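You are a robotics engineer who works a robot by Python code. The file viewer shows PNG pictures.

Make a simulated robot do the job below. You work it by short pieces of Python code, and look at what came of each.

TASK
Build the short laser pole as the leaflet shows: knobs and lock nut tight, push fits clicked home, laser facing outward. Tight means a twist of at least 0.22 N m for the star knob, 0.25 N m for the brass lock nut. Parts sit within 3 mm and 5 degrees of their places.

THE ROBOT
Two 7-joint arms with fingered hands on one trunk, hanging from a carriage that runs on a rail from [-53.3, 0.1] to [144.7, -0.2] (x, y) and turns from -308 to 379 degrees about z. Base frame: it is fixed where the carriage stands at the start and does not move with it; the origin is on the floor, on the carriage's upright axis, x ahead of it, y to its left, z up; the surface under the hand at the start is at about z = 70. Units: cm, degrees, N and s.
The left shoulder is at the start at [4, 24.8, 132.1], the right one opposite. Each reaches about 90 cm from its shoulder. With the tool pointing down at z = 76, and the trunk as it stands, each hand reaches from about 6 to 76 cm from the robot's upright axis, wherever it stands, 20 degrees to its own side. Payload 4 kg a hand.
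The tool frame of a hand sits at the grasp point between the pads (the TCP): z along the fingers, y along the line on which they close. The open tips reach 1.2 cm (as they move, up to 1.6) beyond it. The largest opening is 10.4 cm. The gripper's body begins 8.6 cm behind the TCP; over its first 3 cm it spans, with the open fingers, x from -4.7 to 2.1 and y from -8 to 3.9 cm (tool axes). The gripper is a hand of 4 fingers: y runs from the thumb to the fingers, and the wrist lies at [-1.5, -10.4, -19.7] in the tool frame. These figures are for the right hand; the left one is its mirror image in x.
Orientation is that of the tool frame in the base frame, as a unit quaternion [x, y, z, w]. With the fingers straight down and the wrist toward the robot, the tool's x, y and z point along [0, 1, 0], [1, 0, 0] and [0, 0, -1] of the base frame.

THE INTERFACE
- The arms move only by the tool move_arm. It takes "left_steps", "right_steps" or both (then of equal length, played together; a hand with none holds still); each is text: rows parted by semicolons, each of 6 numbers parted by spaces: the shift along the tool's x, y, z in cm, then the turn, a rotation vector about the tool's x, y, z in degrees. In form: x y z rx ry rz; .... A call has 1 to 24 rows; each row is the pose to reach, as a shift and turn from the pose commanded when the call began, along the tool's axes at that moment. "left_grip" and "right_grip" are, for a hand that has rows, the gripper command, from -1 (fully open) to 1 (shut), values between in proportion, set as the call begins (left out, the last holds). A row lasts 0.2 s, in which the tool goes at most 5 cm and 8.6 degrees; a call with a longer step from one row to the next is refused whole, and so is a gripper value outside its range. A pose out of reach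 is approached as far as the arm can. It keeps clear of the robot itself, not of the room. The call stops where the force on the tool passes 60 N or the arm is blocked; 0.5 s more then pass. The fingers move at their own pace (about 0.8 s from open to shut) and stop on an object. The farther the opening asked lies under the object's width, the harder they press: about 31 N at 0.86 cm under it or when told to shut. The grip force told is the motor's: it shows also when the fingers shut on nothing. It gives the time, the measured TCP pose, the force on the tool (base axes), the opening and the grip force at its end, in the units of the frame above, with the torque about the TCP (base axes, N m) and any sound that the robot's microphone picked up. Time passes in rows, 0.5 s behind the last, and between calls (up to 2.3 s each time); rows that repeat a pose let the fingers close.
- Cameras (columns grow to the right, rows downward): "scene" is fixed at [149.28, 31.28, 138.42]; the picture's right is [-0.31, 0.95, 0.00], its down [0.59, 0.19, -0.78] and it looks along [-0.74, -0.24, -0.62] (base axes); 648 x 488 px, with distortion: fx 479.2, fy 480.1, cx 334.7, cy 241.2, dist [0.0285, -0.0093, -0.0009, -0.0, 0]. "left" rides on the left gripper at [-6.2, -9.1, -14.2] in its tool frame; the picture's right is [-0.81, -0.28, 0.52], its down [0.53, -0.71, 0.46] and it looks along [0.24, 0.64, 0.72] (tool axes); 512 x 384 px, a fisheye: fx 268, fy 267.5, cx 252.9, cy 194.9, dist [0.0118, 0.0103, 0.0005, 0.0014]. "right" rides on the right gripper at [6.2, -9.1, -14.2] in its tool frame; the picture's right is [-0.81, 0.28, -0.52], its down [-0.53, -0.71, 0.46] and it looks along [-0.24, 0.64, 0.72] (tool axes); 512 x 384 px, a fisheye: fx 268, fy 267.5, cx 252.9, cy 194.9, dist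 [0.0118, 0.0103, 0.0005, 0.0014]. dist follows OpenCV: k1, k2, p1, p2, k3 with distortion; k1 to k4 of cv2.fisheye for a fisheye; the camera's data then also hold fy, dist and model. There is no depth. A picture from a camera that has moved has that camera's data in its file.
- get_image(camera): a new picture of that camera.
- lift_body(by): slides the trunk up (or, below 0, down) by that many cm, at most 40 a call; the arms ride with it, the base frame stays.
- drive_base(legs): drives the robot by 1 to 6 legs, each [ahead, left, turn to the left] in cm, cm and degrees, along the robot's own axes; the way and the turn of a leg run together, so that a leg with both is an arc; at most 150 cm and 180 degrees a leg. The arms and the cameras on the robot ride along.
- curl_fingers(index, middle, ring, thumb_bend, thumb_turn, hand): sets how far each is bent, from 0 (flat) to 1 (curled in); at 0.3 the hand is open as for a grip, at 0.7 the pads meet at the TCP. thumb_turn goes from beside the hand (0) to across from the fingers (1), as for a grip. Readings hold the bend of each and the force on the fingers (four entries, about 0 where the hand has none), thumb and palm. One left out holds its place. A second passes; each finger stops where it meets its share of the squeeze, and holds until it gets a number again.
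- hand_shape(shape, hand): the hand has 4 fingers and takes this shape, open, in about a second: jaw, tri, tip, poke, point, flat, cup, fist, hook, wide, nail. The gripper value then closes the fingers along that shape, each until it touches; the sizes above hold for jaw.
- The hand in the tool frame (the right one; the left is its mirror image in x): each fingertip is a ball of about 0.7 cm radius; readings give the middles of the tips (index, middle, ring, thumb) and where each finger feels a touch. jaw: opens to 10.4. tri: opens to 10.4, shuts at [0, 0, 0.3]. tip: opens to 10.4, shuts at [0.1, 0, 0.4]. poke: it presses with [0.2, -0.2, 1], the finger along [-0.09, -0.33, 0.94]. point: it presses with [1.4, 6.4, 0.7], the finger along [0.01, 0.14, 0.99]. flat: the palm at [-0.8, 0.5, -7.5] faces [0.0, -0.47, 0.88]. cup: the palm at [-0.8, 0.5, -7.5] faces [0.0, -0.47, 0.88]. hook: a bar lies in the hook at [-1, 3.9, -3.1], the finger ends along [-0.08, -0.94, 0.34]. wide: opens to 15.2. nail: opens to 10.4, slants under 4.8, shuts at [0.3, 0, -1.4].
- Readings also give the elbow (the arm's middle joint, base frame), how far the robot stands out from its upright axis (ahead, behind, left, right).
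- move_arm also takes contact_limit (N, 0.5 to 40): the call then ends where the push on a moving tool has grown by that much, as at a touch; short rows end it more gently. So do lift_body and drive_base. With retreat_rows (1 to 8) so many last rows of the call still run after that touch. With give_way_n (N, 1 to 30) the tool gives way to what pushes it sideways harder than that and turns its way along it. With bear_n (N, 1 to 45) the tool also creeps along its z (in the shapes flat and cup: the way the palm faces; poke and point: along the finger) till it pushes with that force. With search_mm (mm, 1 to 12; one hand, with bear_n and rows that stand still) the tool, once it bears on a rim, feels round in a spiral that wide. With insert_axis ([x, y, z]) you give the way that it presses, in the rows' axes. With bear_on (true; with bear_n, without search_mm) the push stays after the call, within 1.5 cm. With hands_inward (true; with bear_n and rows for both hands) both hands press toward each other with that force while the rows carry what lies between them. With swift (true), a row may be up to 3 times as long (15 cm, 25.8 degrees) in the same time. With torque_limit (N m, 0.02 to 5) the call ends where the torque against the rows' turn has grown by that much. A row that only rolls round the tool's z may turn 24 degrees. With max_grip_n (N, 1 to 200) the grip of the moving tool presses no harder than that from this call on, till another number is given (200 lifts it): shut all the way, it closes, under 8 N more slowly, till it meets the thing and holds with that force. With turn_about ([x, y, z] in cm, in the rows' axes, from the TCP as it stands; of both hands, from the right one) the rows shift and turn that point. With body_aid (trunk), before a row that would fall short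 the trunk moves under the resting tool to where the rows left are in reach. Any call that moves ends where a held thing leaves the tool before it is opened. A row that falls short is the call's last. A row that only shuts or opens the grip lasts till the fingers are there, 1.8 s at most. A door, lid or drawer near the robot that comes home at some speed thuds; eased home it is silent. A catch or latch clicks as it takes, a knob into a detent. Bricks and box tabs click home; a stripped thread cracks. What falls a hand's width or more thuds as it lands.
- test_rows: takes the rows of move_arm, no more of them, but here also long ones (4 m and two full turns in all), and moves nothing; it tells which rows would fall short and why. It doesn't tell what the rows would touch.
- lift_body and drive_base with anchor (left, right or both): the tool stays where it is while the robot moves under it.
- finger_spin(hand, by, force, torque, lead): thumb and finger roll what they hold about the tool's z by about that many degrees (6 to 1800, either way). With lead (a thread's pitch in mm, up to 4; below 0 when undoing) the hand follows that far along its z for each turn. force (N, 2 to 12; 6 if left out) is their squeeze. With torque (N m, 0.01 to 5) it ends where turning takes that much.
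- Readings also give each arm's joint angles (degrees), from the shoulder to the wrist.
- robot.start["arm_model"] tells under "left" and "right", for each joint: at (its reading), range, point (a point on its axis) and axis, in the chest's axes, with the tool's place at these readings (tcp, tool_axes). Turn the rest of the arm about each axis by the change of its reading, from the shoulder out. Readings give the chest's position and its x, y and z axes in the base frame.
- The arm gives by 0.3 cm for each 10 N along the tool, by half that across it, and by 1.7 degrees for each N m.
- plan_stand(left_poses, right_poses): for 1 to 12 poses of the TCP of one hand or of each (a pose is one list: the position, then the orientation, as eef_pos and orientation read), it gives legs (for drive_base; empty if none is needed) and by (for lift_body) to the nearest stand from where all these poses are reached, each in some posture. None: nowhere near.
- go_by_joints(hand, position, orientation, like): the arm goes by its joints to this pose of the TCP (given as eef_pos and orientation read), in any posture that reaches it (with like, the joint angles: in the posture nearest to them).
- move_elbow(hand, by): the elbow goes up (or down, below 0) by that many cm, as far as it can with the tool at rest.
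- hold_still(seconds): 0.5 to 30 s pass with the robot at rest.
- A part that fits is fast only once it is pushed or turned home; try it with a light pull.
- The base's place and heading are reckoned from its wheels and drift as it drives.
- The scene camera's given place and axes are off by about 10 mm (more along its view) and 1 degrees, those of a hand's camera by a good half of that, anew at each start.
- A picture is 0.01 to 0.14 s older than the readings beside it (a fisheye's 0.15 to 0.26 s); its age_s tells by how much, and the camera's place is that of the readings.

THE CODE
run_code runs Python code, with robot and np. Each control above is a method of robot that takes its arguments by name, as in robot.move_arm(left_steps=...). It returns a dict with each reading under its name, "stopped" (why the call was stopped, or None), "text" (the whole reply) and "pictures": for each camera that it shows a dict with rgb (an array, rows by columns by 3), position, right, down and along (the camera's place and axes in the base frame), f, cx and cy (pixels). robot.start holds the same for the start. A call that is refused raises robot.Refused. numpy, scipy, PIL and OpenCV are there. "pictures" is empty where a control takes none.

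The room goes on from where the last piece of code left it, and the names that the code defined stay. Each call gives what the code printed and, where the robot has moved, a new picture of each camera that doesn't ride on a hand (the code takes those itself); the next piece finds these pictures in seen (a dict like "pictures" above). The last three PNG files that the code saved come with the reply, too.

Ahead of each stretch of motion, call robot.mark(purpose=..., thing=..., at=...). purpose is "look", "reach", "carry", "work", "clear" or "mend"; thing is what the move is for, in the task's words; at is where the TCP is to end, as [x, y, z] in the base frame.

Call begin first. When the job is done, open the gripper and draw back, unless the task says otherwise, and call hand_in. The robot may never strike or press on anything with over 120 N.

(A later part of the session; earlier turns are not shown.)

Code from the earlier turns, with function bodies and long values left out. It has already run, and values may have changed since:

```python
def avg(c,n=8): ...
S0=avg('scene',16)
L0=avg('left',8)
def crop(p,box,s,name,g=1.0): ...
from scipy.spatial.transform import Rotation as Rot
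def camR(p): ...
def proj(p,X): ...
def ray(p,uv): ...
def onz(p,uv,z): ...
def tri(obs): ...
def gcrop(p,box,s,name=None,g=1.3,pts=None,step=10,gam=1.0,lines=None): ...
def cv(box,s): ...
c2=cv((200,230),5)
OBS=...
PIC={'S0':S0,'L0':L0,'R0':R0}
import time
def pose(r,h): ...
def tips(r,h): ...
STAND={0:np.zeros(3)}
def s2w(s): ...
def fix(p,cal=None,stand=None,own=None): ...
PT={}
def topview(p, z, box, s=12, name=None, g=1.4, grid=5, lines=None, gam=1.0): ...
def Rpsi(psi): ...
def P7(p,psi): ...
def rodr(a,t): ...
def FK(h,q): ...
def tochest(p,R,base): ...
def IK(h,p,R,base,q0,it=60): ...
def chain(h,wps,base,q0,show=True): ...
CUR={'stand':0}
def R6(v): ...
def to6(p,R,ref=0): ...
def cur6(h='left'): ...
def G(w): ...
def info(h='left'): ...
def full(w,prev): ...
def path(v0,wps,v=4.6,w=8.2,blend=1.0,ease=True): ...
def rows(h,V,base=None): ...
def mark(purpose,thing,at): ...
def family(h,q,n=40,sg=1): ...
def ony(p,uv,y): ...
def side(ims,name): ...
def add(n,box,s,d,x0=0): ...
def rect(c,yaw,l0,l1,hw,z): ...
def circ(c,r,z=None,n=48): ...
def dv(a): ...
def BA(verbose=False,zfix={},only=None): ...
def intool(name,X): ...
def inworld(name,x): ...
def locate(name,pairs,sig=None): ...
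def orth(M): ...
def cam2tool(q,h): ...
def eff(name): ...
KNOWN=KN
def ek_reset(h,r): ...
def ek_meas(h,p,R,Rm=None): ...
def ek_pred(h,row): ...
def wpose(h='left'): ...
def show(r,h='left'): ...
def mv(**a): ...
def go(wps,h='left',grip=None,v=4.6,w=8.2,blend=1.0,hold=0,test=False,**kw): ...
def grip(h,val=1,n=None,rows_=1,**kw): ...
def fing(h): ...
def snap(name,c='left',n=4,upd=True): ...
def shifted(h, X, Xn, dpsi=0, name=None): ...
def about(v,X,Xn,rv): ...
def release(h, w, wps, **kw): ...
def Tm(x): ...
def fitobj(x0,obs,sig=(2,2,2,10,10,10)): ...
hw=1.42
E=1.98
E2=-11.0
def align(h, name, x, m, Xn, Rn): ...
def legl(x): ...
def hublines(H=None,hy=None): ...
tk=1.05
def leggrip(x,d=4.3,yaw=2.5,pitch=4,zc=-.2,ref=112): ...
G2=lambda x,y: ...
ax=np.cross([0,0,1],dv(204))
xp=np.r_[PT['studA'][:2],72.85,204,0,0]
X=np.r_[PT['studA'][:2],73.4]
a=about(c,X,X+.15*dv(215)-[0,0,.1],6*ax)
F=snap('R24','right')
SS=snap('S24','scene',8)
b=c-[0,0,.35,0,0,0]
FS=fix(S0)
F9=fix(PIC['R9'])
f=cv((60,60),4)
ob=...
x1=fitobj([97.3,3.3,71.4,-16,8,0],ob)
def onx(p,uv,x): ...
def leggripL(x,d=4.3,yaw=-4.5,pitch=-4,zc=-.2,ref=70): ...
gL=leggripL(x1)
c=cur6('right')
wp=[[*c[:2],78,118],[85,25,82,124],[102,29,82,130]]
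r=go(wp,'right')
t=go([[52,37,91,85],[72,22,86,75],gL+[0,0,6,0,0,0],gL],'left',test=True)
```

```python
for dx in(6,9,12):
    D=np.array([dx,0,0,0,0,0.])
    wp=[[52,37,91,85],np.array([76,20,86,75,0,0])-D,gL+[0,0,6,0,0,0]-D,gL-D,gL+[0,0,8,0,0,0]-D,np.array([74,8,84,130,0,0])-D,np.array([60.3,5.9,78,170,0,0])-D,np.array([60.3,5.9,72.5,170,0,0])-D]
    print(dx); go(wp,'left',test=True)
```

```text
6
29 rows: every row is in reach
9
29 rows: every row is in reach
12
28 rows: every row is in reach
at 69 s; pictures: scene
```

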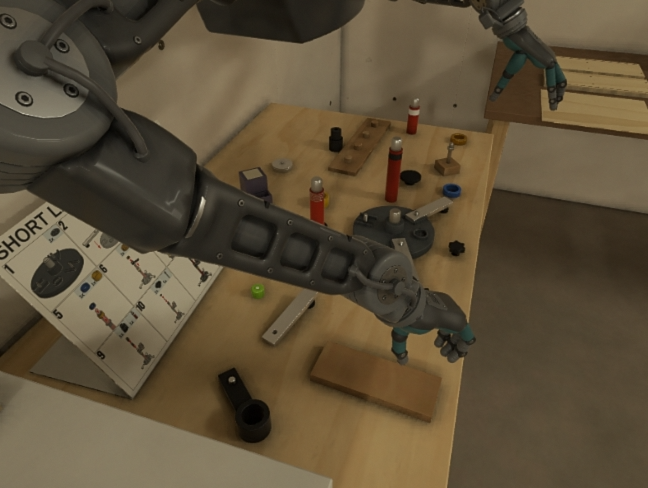

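```python
def drive(legs):
    r=robot.drive_base(legs=legs); s=max(STAND)+1; STAND[s]=STAND[CUR['stand']].copy(); CUR['stand']=s
    for h in('left','right'): ek_reset(h,r)
    show(r,'left'); show(r,'right'); print(r['robot x, y, heading']); return r
mark('reach','leg',gL)
r=drive([[-0.2,-7,0]]); assert not r['stopped']
pre=gL.copy(); pre[:3]-=R6(gL).apply([0,0,5])
wp=[[59,37,91,85],[78,19,86,75],pre+[-1,1,2,0,0,0],pre]
t=go(wp,'left',test=True); assert 'every row' in t
r=go(wp,'left',grip=G(4.8),hold=2); info('left')
F=snap('L25'); gcrop(F,(0,0,512,384),2.6,'a.png',step=50,pts=proj(F,np.array(list(PT.values()))),lines=[proj(F,l) for l in legl(x1)])
```

```text
t 71.0 stop: None | est [52.01 38.36 97.96 88.28  0.    0.  ] meas [52.01 38.36 97.96 88.28  0.    0.  ] F [-0.1, -0.2, -0.1] T [0.02, 0.01, 0.01] w 10.36 gf 0.1
t 71.0 stop: None | est [108.85  29.09  81.87 130.12   0.19  -0.18] meas [108.85  29.09  81.87 130.12   0.19  -0.18] F [0.1, -0.5, 0.1] T [-0.02, -0.03, -0.04] w 4.74 gf 0.1
[77.44, -0.31, 88.5]
14 rows: every row is in reach
t 74.3 stop: None | est [93.74  4.68 76.77 68.28  2.38  5.33] meas [93.74  4.69 76.74 68.41  2.28  5.17] F [-0.43, 0.08, -0.43] T [0.03, -0.02, 0.03] w 4.73 gf 0.0
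{'left_mean force': [-0.43, 0.08, -0.43], 'left_grip_width': 4.73, 'left_grasp_force': 0.0, 'left_shape': 'jaw', 'left_bend': [0.52, 0.52, 0.51, 0.53, 1.0], 'left_finger forces': [0.0, 0.0, 0.0, 0.1, 0.0, 0.0], 'left_fingertips': [[-0.62, 3.14, 0.42], [1.06, 3.14, 0.39], [2.74, 3.22, -0.03], [0.02, -3.25, 0.32]], 'left_joint angles': [-23.6, -0.5, -81.0, 88.1, -60.2, -73.9, 67.4], 'left_elbow': [55.84, -8.08, 102.04]} [77.43, -0.2, 132.08]
at 74 s; pictures: scene, a.png
```

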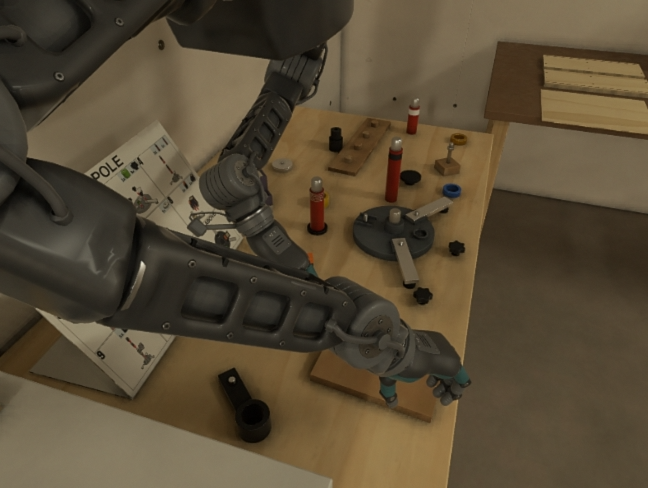

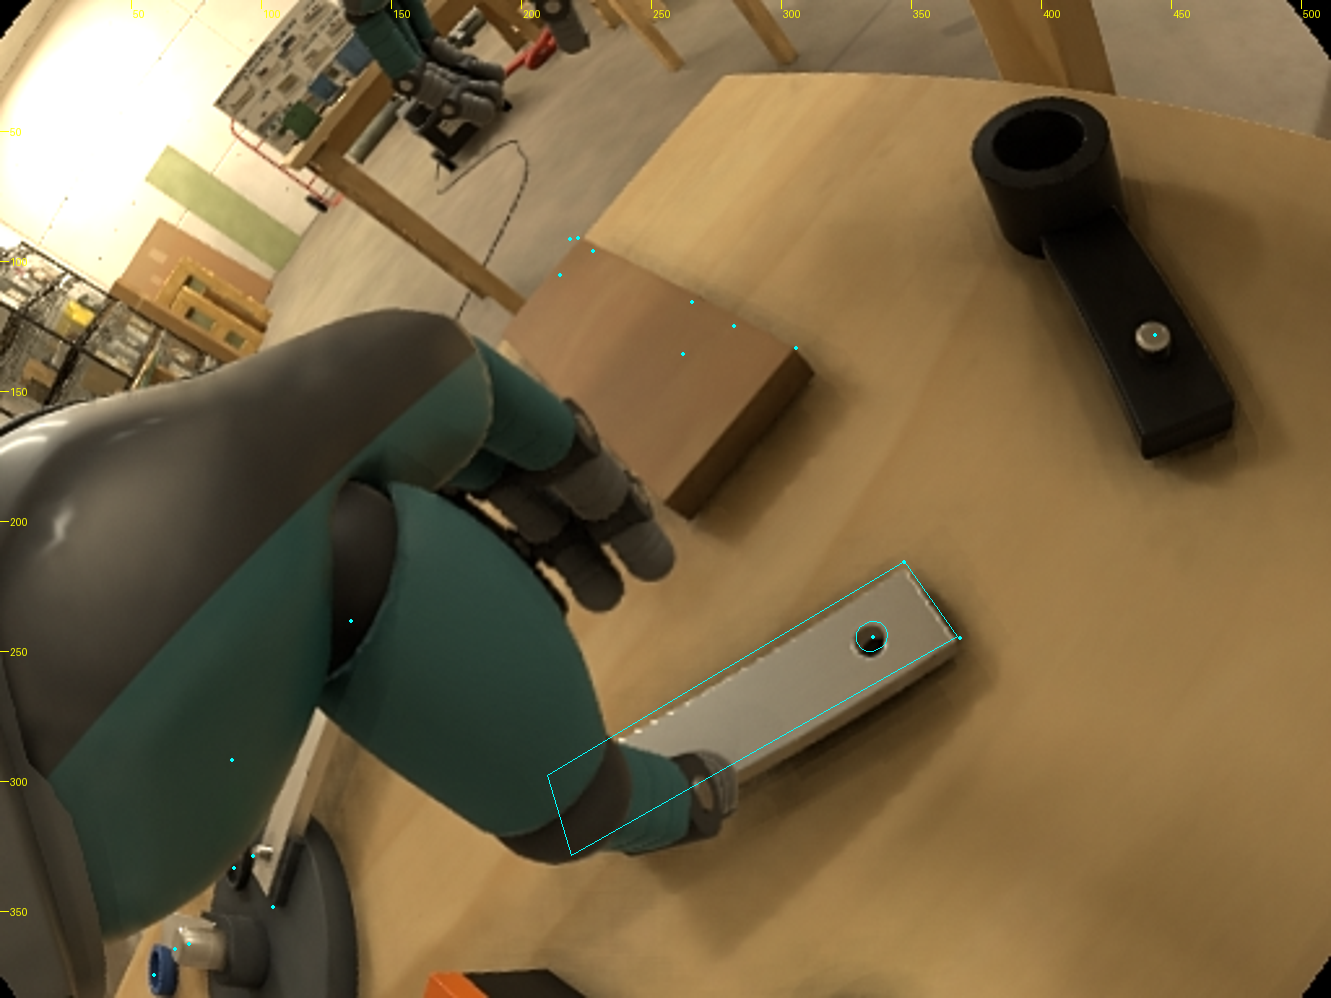

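```python
add('L25',(0,0),2.6,{'leg1h':(869,640),'l1c1':(958,640),'l1c2':(904,567),'brpin':(1152,336),'bd1':(797,348)})
p=PIC['L25']; t2,R2=cam2tool(p,'left'); f=cv((0,0),2.6); tp=np.array(p['r']['left_fingertips'])
KNOWN+=[('L25',t2+R2.apply(tp[0]),f(649,555),1.5),('L25',t2+R2.apply(tp[1]),f(598,585),1.5)]
t0=time.time(); BA(only=['leg1h','brpin','studB']); print(time.time()-t0)
F=fix(PIC['L25']); FS=fix(S0); F9=fix(PIC['R9'])
ob=[(FS,(0,0,0),c2(374,510)),(FS,(E,-hw,0),c2(309,534)),(FS,(E,hw,0),c2(373,568)),(FS,(E2,hw,0),c2(591,311)),(FS,(E2,-hw,0),c2(531,283)),
(F,(0,0,0),f(869,640)),(F,(E,-hw,0),f(958,640)),(F,(E,hw,0),f(904,567)),(F,[(E,hw,0),(E2,hw,0)],f(618,738)),(F,[(E,-hw,0),(E2,-hw,0)],f(738,768))]
x1=fitobj(x1,ob); gL=leggripL(x1); print(gL,to6(*eff('L25'),70),cur6('left'))
gcrop(F,(190,170,390,340),6,'a.png',g=1.6,step=20,pts=proj(F,inworld('L25',tp)),lines=[proj(F,l) for l in legl(x1)])
```

```text
studB [60.72 10.21 73.64] S0:0.3 L0:0.6 R0:0.7 R5:0.1
vial [88.73 -3.96 71.83] S0:1.0 L0:0.6 R0:1.3 R3:0.8 R4:0.7
leg1h [97.22  3.38 71.44] S0:0.4 L0:0.4 R0:1.0 R3:0.3 R4:0.2 L25:0.3
brpin [108.84   1.07  72.19] S0:0.6 L0:0.5 R0:0.3 R3:0.2 R4:0.3 L25:0.2
bd2 [105.25  32.49  71.76] R3:0.4 S0:1.2 R4:0.3
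{'scene': array([-0.55, -0.57,  1.92, -0.38,  0.38, -0.3 ]), 'left': array([-0.08, -0.24,  1.59,  0.07, -0.21, -0.31]), 'right': array([ 0.23,  0.07,  0.36, -0.4 ,  0.26, -0.3 ])} {0: array([0., 0., 0.]), 1: array([ 0.,  0., -0.]), 2: array([ 0.02,  0.15, -0.12]), 3: array([-0.02, -0.05,  0.06])} cost 70
{'L0': array([ 0.03,  0.01, -0.01, -0.04, -0.18,  0.03]), 'L2': array([-0.01, -0.01,  0.02, -0.02,  0.04,  0.04]), 'L25': array([-0.  , -0.  , -0.01,  0.01,  0.04,  0.03]), 'R0': array([-0.03, -0.08,  0.04, -0.36,  0.12,  0.04]), 'R10': array([-0.02, -0.02, -0.09, -0.1 , -0.06,  0.17]), 'R13': array([-0.06,  0.04,  0.08,  0.19,  0.39, -0.28]), 'R15': array([ 0.04,  0.02, -0.01, -0.14, -0.03,  0.05]), 'R3': array([ 0.03,  0.05,  0.03, -0.13,  0.23, -0.92]), 'R4': array([-0.03, -0.05,  0.01, -0.08,  0.01,  0.09]), 'R5': array([ 0.04, -0.03, -0.03,  0.  , -0.06,  0.53])}
5.014420032501221
fit [ 97.22   3.4   71.36 -17.59   9.92  -1.58] sd [0.02 0.03 0.06 0.26 0.51 1.69] res px [ 0.4 -0.   0.1 -0.4 -0.4  0.5 -0.2  0.4 -0.1 -0.4  0.4 -0.1 -0.9  0.1  0.1 -0.2 -0.3  0.5]
[93.15  4.68 71.91 68.13 -0.02  6.22] [93.81  4.67 76.84 68.69  2.41  5.25] [93.77  4.64 76.81 68.53  2.37  5.28]
at 74 s; pictures: a.png
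```

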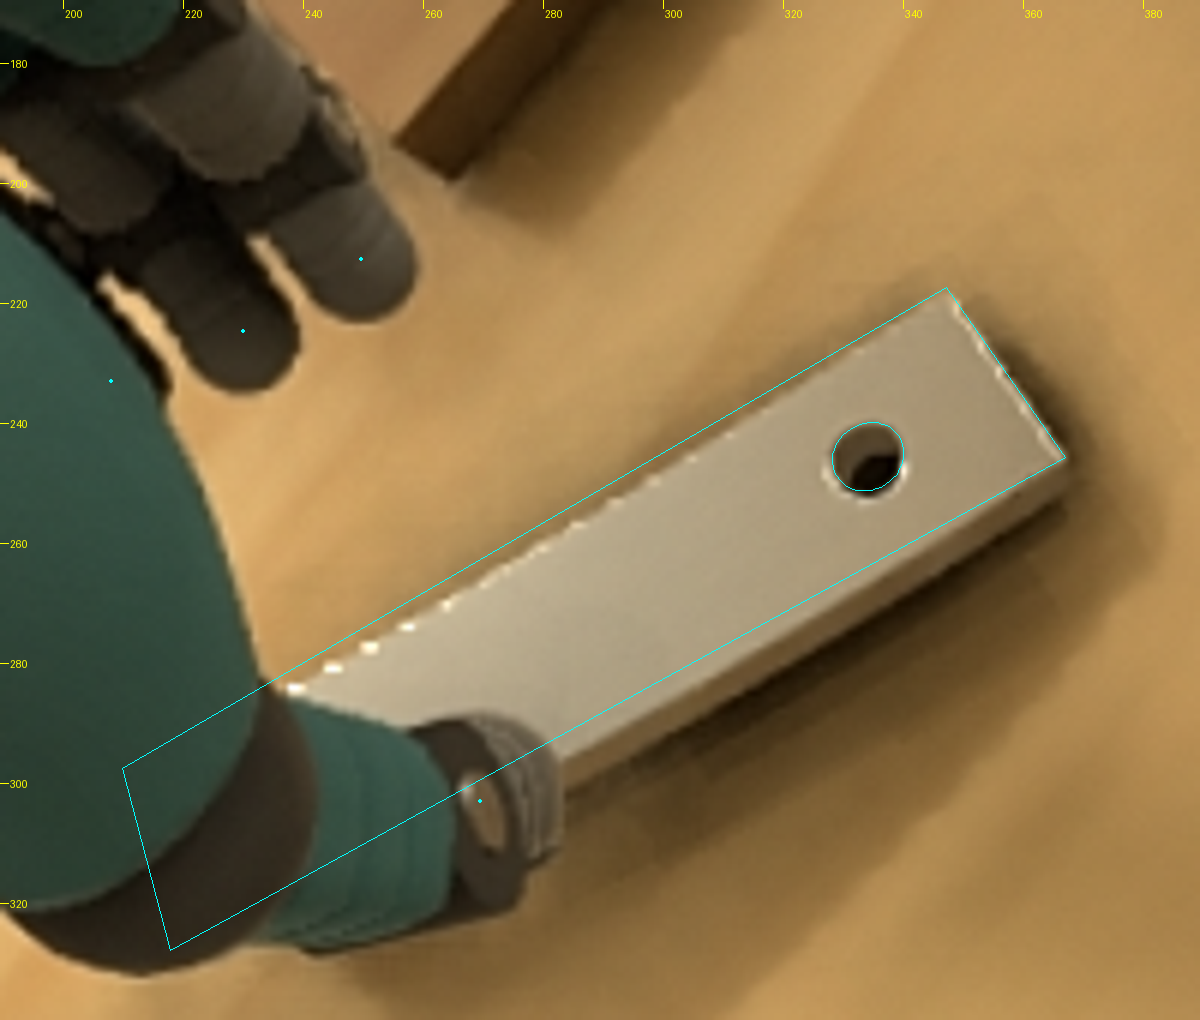

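```python
f=cv((190,170),6)
ob=ob[:5]+[(F,(0,0,0),f(867,461)),(F,(E,-hw,0),f(1066,461)),(F,(E,hw,0),f(947,292)),(F,[(E,hw,0),(E2,hw,0)],f(296,685)),(F,[(E,-hw,0),(E2,-hw,0)],f(565,760))]
x1=fitobj([*x1[:5],0],ob,sig=(2,2,2,10,10,.7)); gL=leggripL(x1); print(gL)
mark('reach','leg',gL)
r=go([gL],'left',v=2.2); assert not r['stopped']
r=grip('left',1,14,rows_=2)
F=snap('L26'); gcrop(F,(190,130,400,320),6,'a.png',g=1.6,step=20,lines=[proj(F,l) for l in legl(x1)])
```

```text
fit [ 97.18   3.38  71.31 -17.39   9.61  -0.19] sd [0.02 0.03 0.05 0.26 0.5  0.66] res px [ 0.4 -0.   0.2 -0.3 -0.4  0.4 -0.3  0.4 -0.2 -0.2  0.2  0.  -0.1  0.2 -0.2 -0.3 -0.3  0.4]
[93.1   4.66 71.83 68.16  1.2   5.52]
t 75.3 stop: None | est [93.09  4.63 71.8  68.11  1.25  5.49] meas [93.06  4.58 71.73 68.01  1.38  5.34] F [1.0, 0.2, 0.6] T [-0.01, -0.01, -0.01] w 4.73 gf 0.1
t 77.2 stop: None | est [93.08  4.62 71.79 68.09  1.28  5.46] meas [93.07  4.57 71.76 68.01  1.38  5.34] F [0.08, 0.22, 0.23] T [0.0, -0.01, -0.01] w 2.22 gf 14.5
   tips [[-0.61, 1.81, 0.47], [1.14, 1.7, 0.27], [2.65, 1.49, 0.15], [-0.15, -1.93, 0.33]] ff [8.0, 3.3, 2.5, 0.1, 13.6, 0.0] touch [[-0.53, 1.31, 0.44], [1.17, 1.25, 0.3], [2.71, 1.01, 0.19], [-0.04, -1.53, 0.29]]
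at 77 s; pictures: scene, a.png
```

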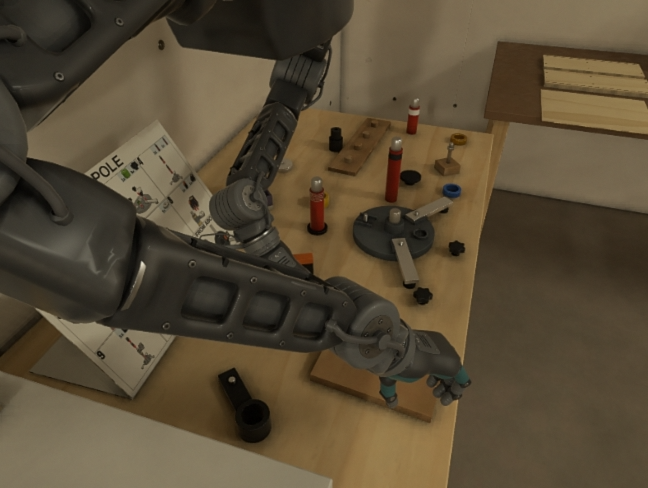

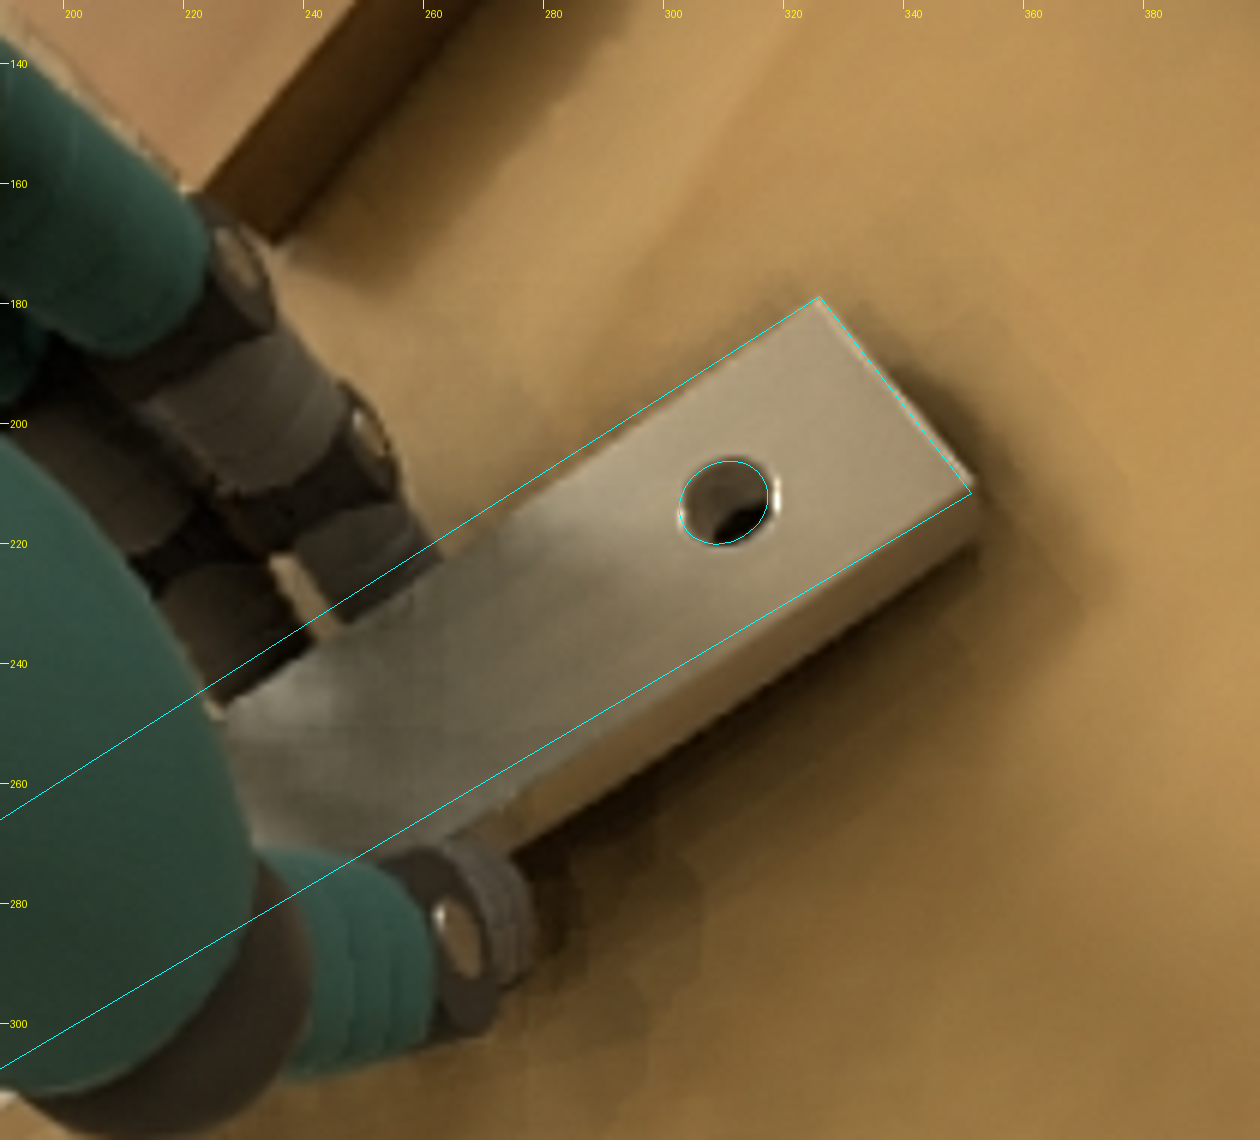

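```python
xg=x1.copy(); xg[3]=-15.1; xg[:2]+=[.03,0]
Rn=Rot.from_euler('ZYX',[84.05,0,0],degrees=True)
a=align('left','L26',xg,[0,0,-tk],np.r_[PT['studB'][:2],74.9],Rn); a[3]=(a[3]+360)%360; c=cur6('left'); print(a)
wp=[c+[0,0,6,0,0,0],[80,11,81,115,0,0],[66,12,80,*a[3:]],[60.5,9.5,79.5,*a[3:]],a+[0,0,2,0,0,0],a]
t=go(wp,'left',test=True); assert 'every row' in t
mark('carry','leg',a-[0,0,3,0,0,0])
r=go(wp,'left',v=3.5,w=7.5,hold=2,blend=.8); fing('left'); print(r['left_elbow'])
F=snap('L27'); SS=snap('S27','scene',8)
xp=np.r_[np.r_[PT['studB'][:2],74.9+tk],84.05,0,0]
gcrop(F,(220,90,450,300),6,'a.png',g=1.3,gam=.7,step=20,pts=proj(F,np.array([PT[k] for k in('knob1','hubtop','rA1','rB1','rB2','socket','studA','studB','studC')])),lines=[proj(F,circ(PT['studB'],.4,71.85))]+[proj(F,l) for l in legl(xp)])
gcrop(SS,(305,180,395,240),14,'b.png',g=1.8,pts=proj(SS,PT['studB']),lines=[proj(SS,l) for l in legl(xp)])
```

```text
[ 60.16   5.92  75.71 167.21   3.99  -0.4 ]
16 rows: every row is in reach
t 81.7 stop: None | est [ 60.15   5.94  75.72 167.18   3.96  -0.37] meas [ 60.12   5.97  75.72 167.06   3.81  -0.19] F [-0.21, -0.29, -1.28] T [0.0, -0.03, -0.01] w 2.11 gf 14.0
   tips [[-0.61, 1.81, 0.47], [1.14, 1.72, 0.39], [2.84, 1.62, 0.0], [-0.02, -1.98, 0.36]] ff [7.8, 3.4, 2.9, 0.0, 14.1, 0.0] touch [[-0.72, 1.35, 0.41], [0.95, 1.21, 0.46], [2.64, 1.07, 0.06], [0.1, -1.59, 0.33]]
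[44.87, -18.45, 110.4]
at 82 s; pictures: scene, a.png, b.png
```

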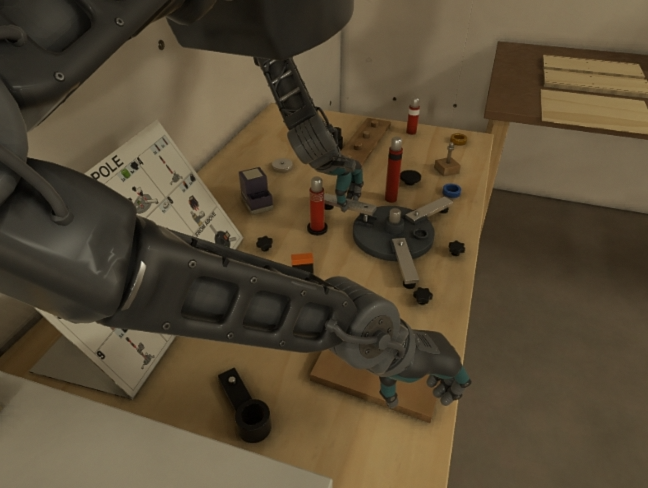

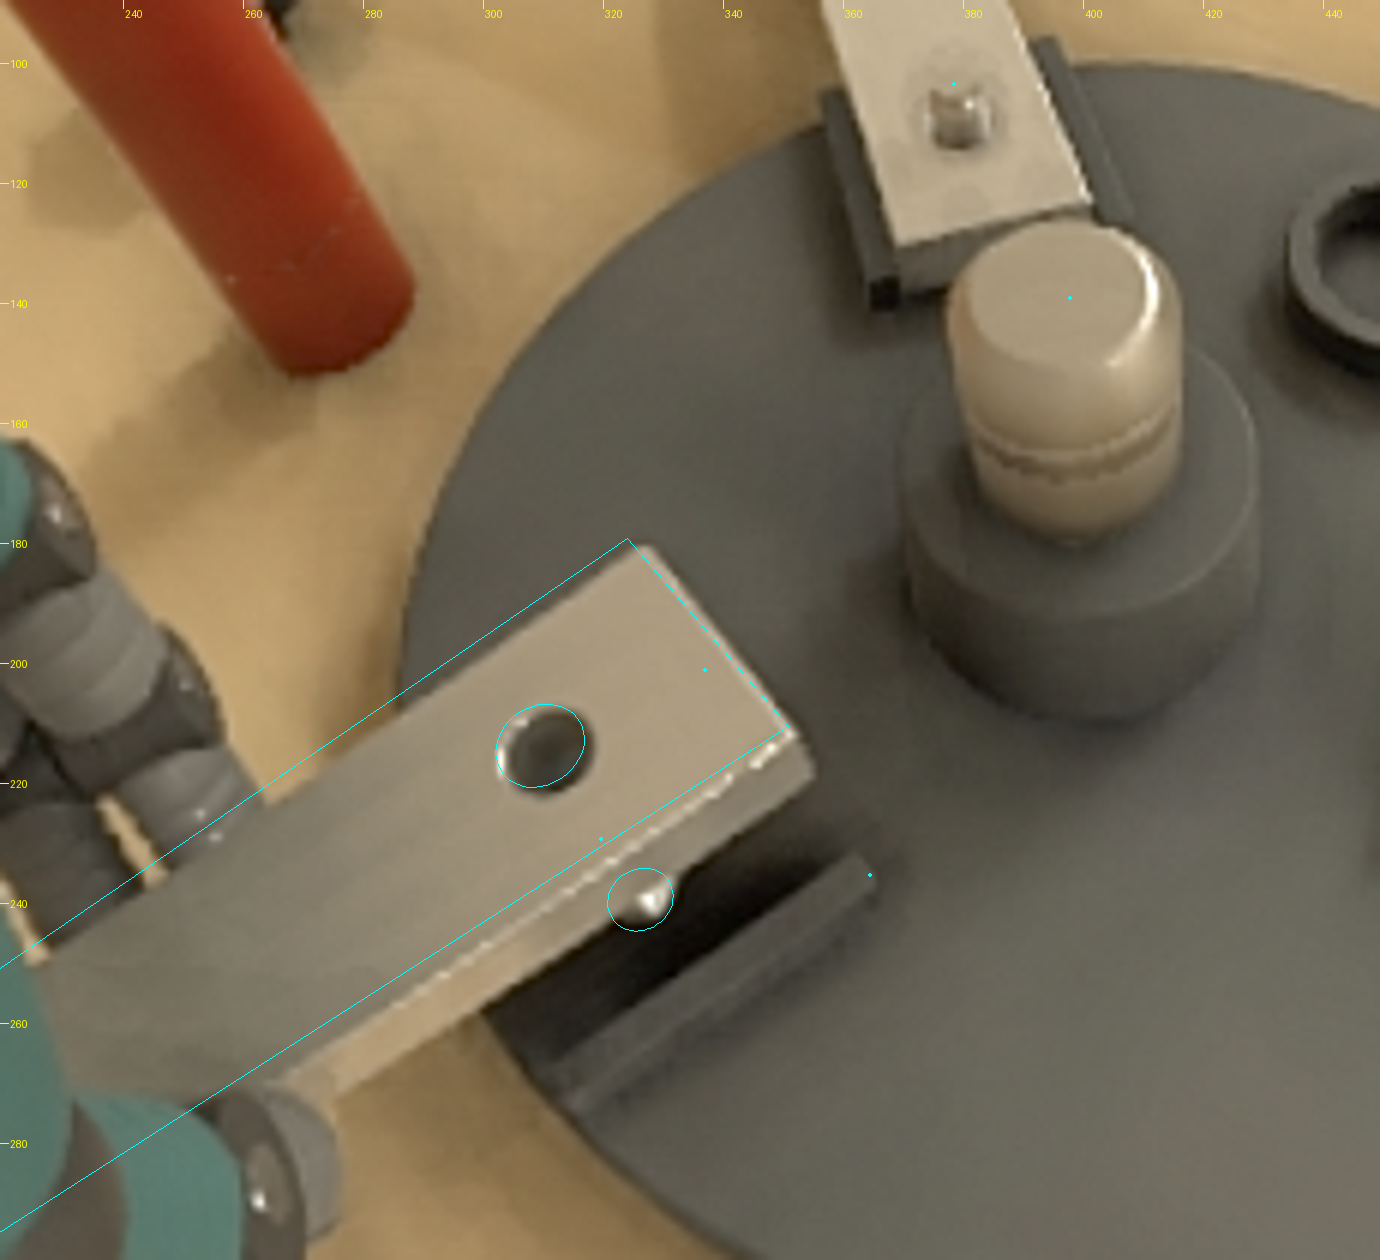

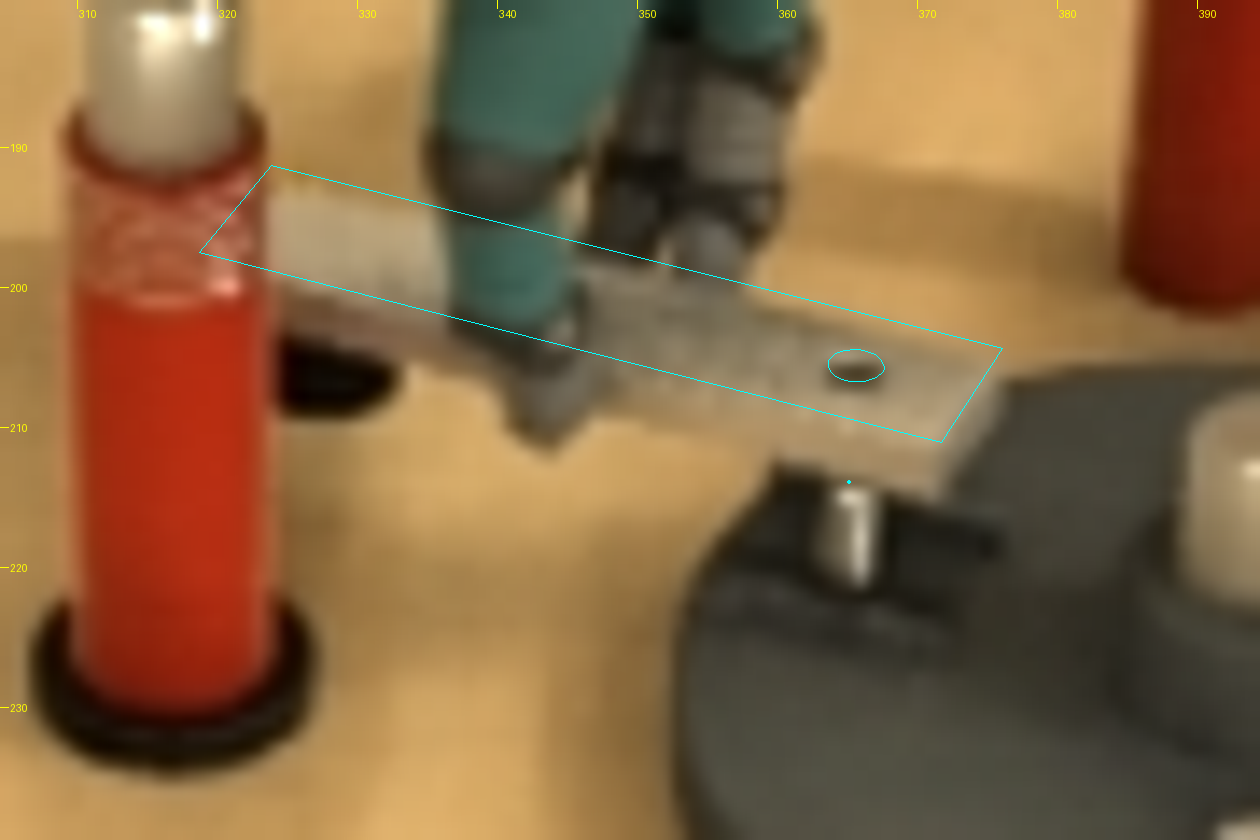

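```python
f=cv((220,90),6); g_=cv((305,180),14)
F=locate('L27',[('hubtop',f(1061,294)),('rB2',f(866,872)),(np.r_[PT['studB'][:2],71.85],f(640,894)),('studC',f(952,90))]); SS=fix(PIC['S27'])
ob=[(F,(0,0,0),f(546,751)),(F,(E,-hw,0),f(798,733)),(F,(E,hw,0),f(644,542)),(F,(E,-hw,-tk),f(818,774)),(F,[(E,hw,0),(E2,hw,0)],f(268,803)),(F,[(E,-hw,0),(E2,-hw,0)],f(390,1008)),(F,[(E,-hw,-tk),(E2,-hw,-tk)],f(345,1092)),
(SS,(0,0,0),g_(853,372)),(SS,(E,-hw,-tk),g_(938,497)),(SS,[(E,-hw,-tk),(E2,-hw,-tk)],g_(400,369)),(SS,[(E,hw,0),(E2,hw,0)],g_(300,193))]
x=fitobj(xp,ob); print(to6(*eff('L27'),167),cur6('left'))
hb=x[:3]+Tm(x).apply([0,0,-tk]); d=hb-PT['studB']; print('hole bottom',hb,'along(out)',d@dv(264),'lat',d@dv(354))
```

```text
own [ 0.17 -0.15  0.09  0.07  0.2   0.04] res [0.49 0.03 0.57 0.96]
fit [60.87 10.27 75.94 81.86 -2.67 -0.94] sd [0.05 0.02 0.09 0.6  0.9  1.14] res px [ 0.5 -0.5 -0.5 -0.1 -0.1 -0.5 -0.1  1.   0.  -0.   0.5  0.3  0.  -0.1  0.2  0.  -0.2]
[ 60.24   6.    75.77 167.18   3.8   -0.04] [ 60.14   6.    75.7  167.13   3.93  -0.37]
hole bottom [60.9  10.32 74.89] along(out) -0.12385932828832329 lat 0.16818167735645728
at 82 s; pictures: none, as the robot has not moved
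```

```python
Rn=Rot.from_euler('ZYX',[84.05,0.3,-.5],degrees=True)
a=align('left','L27',x,[0,0,-tk],np.r_[PT['studB'][:2],74.15],Rn); b=a.copy(); b[2]-=1.0
V=np.array([(cur6('left')+a)/2,a,a+(b-a)*.3,a+(b-a)*.65,b,b])
r=mv(left_steps=rows('left',V)); show(r,'left'); fing('left')
F=snap('L28'); SS=snap('S28','scene',8)
xp=np.r_[np.r_[PT['studB'][:2],73.15+tk],84.05,0.3,-.5]
side([gcrop(F,(220,110,420,290),4.3,None,g=1.3,step=20,lines=[proj(F,l) for l in legl(xp)],pts=proj(F,PT['hubtop'])),gcrop(SS,(320,190,385,240),10,None,g=1.8,pts=proj(SS,PT['studB']),lines=[proj(SS,l) for l in legl(xp)])],'a.png')
```

```text
t 83.2 stop: None | est [ 60.15   5.9   74.23 169.31   0.99   0.56] meas [ 60.18   5.84  74.34 169.19   0.71   0.58] F [0.3, 0.3, -1.4] T [0.01, 0.01, 0.01] w 2.11 gf 14.2
   tips [[-0.61, 1.81, 0.47], [1.03, 1.65, 0.37], [2.76, 1.51, 0.02], [-0.02, -1.98, 0.36]] ff [7.8, 3.2, 2.7, 0.0, 13.6, 0.1] touch [[-0.68, 1.36, 0.39], [0.92, 1.18, 0.34], [2.68, 0.91, -0.04], [-0.01, -1.5, 0.35]]
at 83 s; pictures: scene, a.png
```

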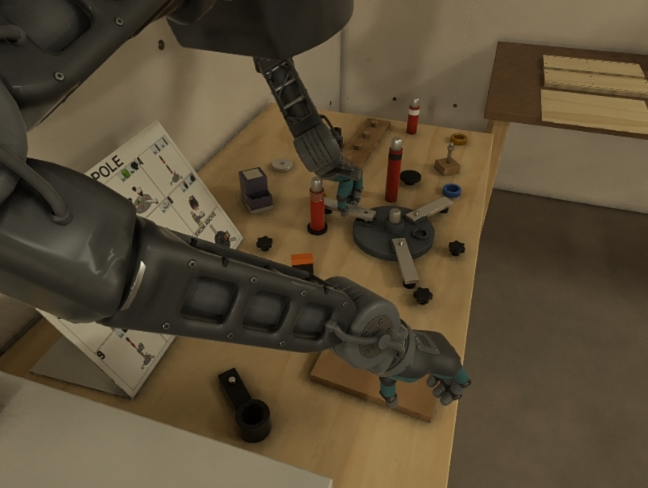

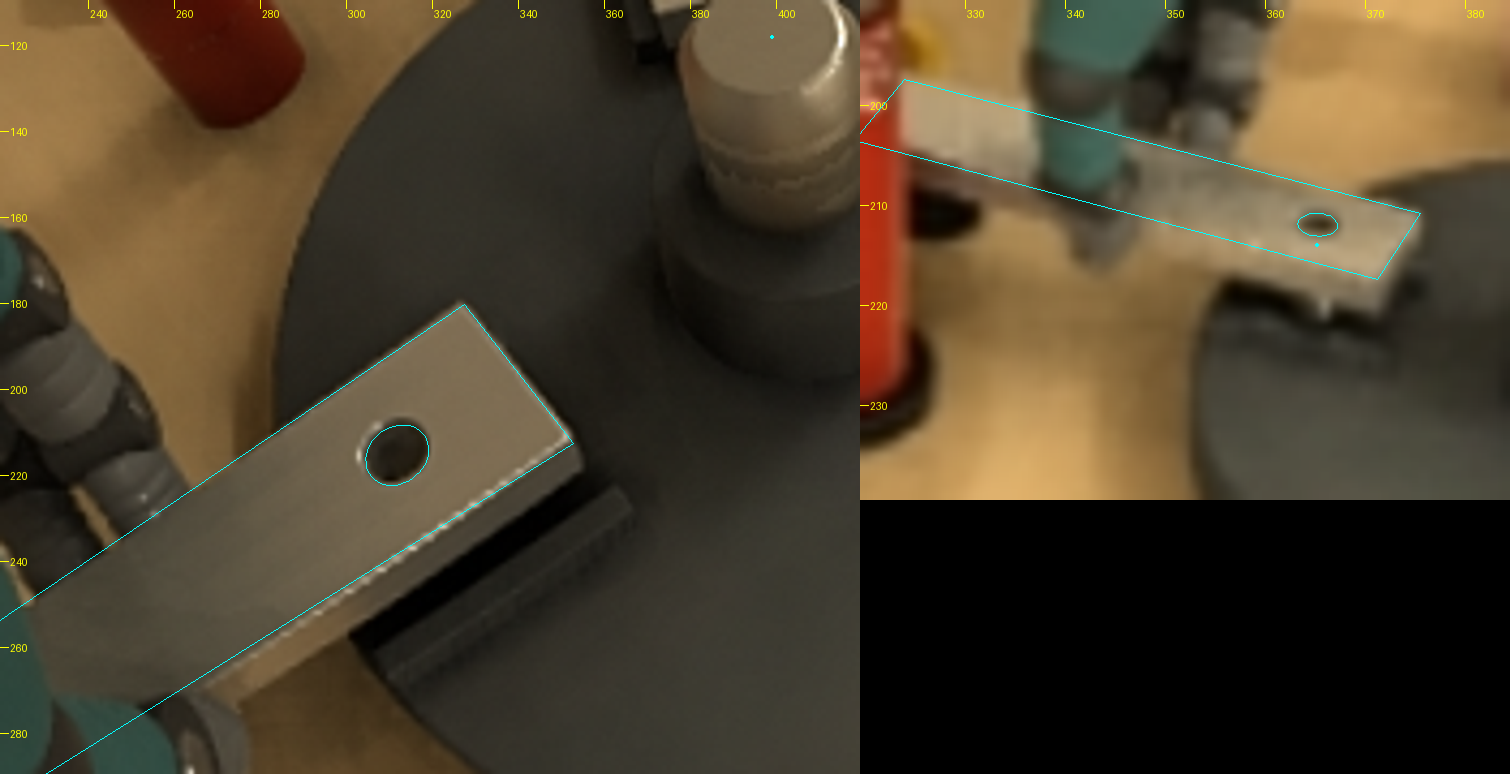

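```python
c=cur6('left'); b=c-[0,0,1.7,0,0,0]
r=go([b],'left',v=.45,contact_limit=4)
F=snap('L29'); xp=np.r_[np.r_[PT['studB'][:2],72.85],84.05,0,0]
A=gcrop(F,(220,110,420,290),4.3,None,g=1.3,step=20,lines=[proj(F,l) for l in legl(xp)],pts=proj(F,PT['hubtop']))
def ktop(n,k,z=72.1):
    c=PT[k]; return topview(fix(PIC[n]),z,(c[0]-3,c[0]+3,c[1]-3,c[1]+3),60,grid=1,g=2.2,gam=.8,lines=[circ(c,1.5),circ(c,1.9)])
side([A,ktop('L2','knob1')],'a.png')
side([ktop('R19','knob1'),ktop('S0','knob1'),ktop('S0','knob2'),ktop('S0','knob3')],'b.png')
F=fix(PIC['R18']); u=proj(F,PT['knob2'])[0].astype(int)
gcrop(F,(u[0]-35,u[1]-30,u[0]+25,u[1]+30),12,'c.png',g=2,gam=.8,lines=[proj(F,circ(PT['knob2'],1.9,z)) for z in(72.1,71.1)]+[proj(F,circ(PT['knob2'],1.0,70))])
```

```text
t 84.9 stop: stopped in row 5 (left hand): the force on the tool changed by as much as was asked; the commanded pose now lies on the row's line, as far along as the tool got | est [ 60.19   5.85  72.88 169.03   0.62   0.51] meas [ 60.19   5.85  72.88 169.03   0.62   0.51] F [0.0, 0.4, -0.8] T [0.01, -0.02, -0.01] w 2.1 gf 14.5
    {'stopped in row 5 (left hand)': "the force on the tool changed by as much as was asked; the commanded pose now lies on the row's line, as far along as the tool got"}
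at 85 s; pictures: scene, a.png, b.png, c.png
```

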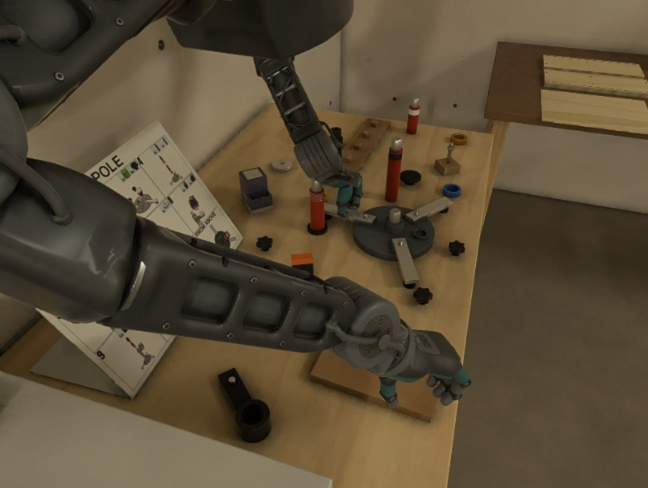

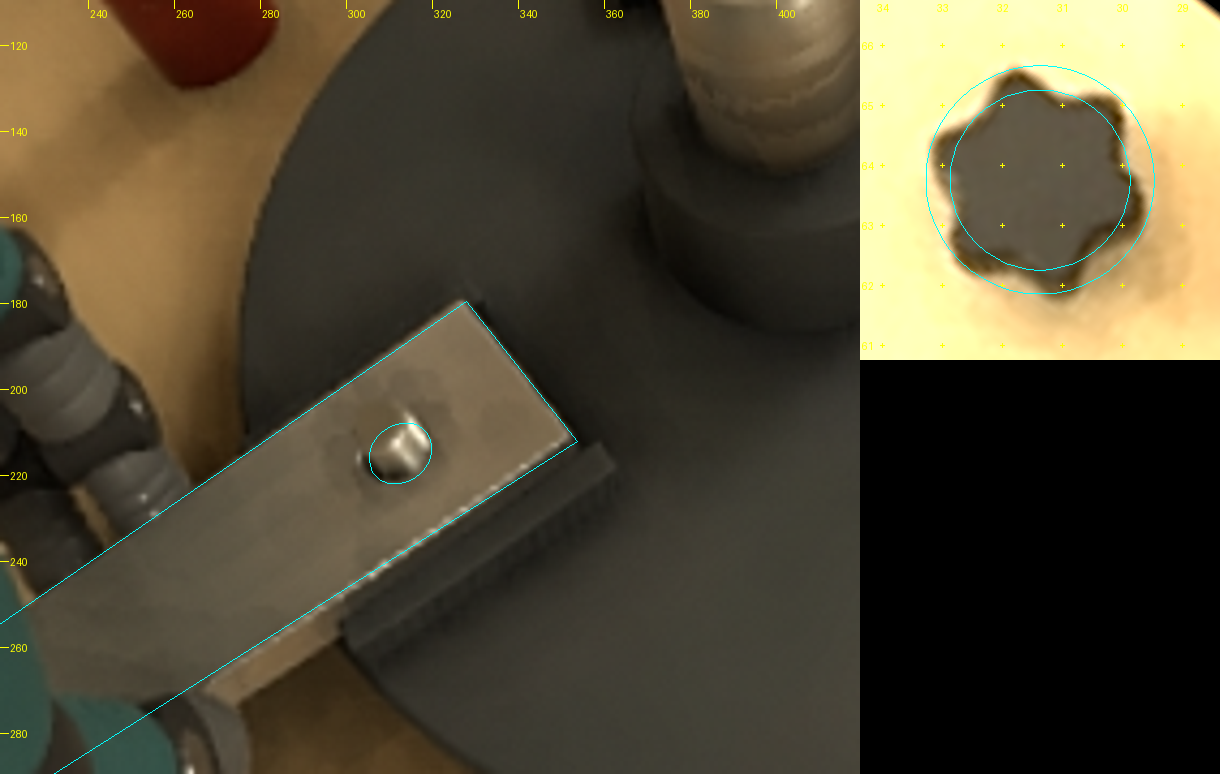

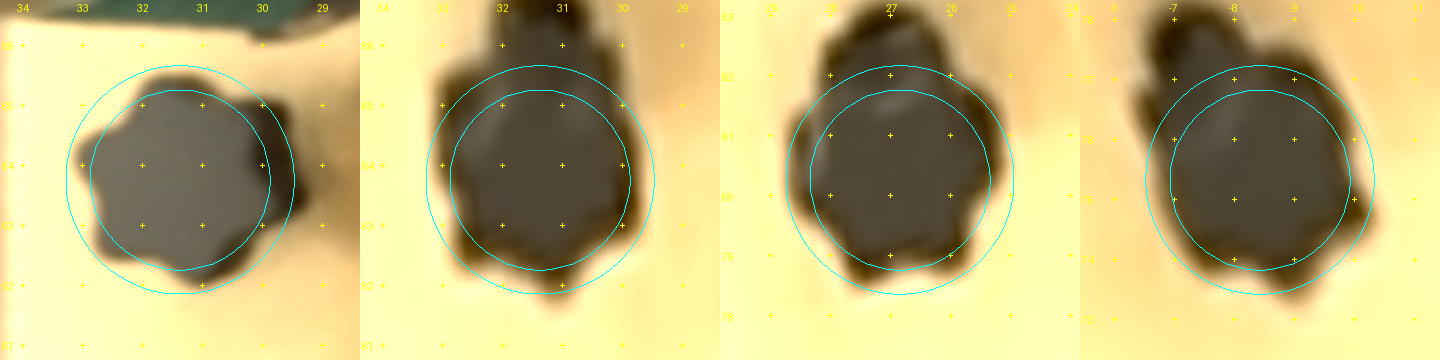

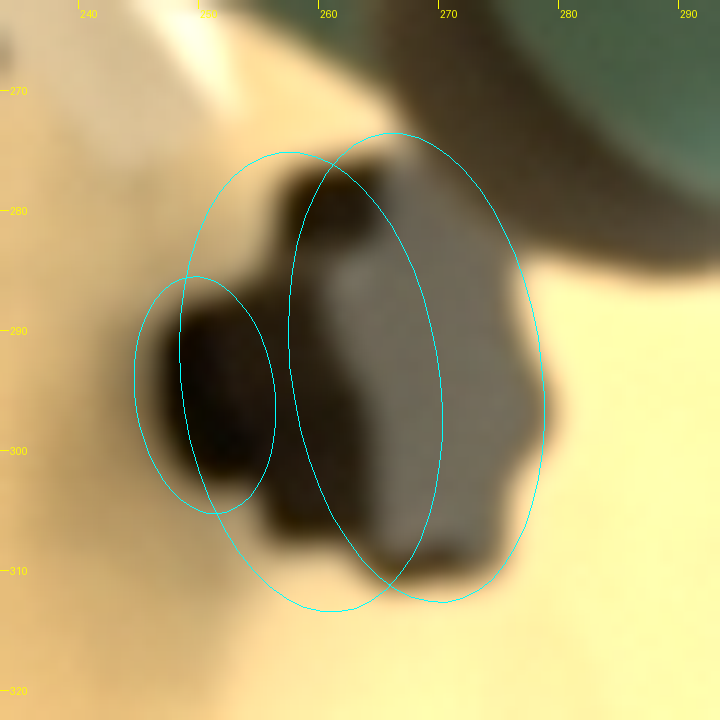

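```python
c=cur6('left'); V_=PT['vial']
wp=[[60.2,6.5,78,169],[63,11,82,160],[76,10,85,90],[*V_[:2],82,5]]
t=go(wp,'left',test=True); assert 'every row' in t
mark('clear','leg',[60.2,6.5,78])
r=mv(left_steps='0 0 0 0 0 0',left_grip=G(4.2)); show(r)
mark('reach','green vial',V_)
r=go(wp,'left'); assert not r['stopped']
r=robot.hand_shape(shape='tip',hand='left'); ek_meas('left',*pose(r,'left')); show(r); info()
F=snap('L30'); gcrop(F,(0,0,512,384),2.6,'a.png',step=50,pts=proj(F,np.array(list(PT.values()))))
```

```text
23 rows: every row is in reach
t 86.1 stop: None | est [ 60.07   5.88  72.83 169.18   0.63   0.52] meas [ 59.97   5.87  72.66 169.19   0.62   0.51] F [0.13, 0.05, 0.07] T [-0.01, -0.01, 0.04] w 4.02 gf 0.1
t 91.1 stop: None | est [88.76 -3.98 81.92  5.04  0.07  0.1 ] meas [88.77 -4.02 81.89  5.25  0.15  0.17] F [0.4, -0.4, -0.8] T [0.03, 0.01, -0.02] w 4.01 gf 0.1
t 92.0 stop: None | est [88.76 -3.98 81.91  5.07  0.12  0.1 ] meas [88.78 -4.01 81.9   5.25  0.24  0.09] F [0.3, 0.8, 0.6] T [0.0, 0.0, -0.01] w 10.39 gf 0.0
{'left_grip_width': 10.39, 'left_grasp_force': 0.0, 'left_shape': 'tip', 'left_bend': [0.3, 0.91, 0.92, 0.3, 0.97], 'left_finger forces': [0.0, 0.0, 0.1, 0.0, 0.0, 0.1], 'left_fingertips': [[-0.13, 5.78, 0.23], [0.89, -0.39, -4.52], [2.42, -0.72, -5.08], [0.01, -5.93, 0.18]], 'left_joint angles': [-10.1, 22.2, -93.3, 117.0, -17.7, -58.8, 10.2], 'left_elbow': [43.07, -0.8, 101.42]} [77.43, -0.2, 132.1]
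at 92 s; pictures: scene, a.png
```

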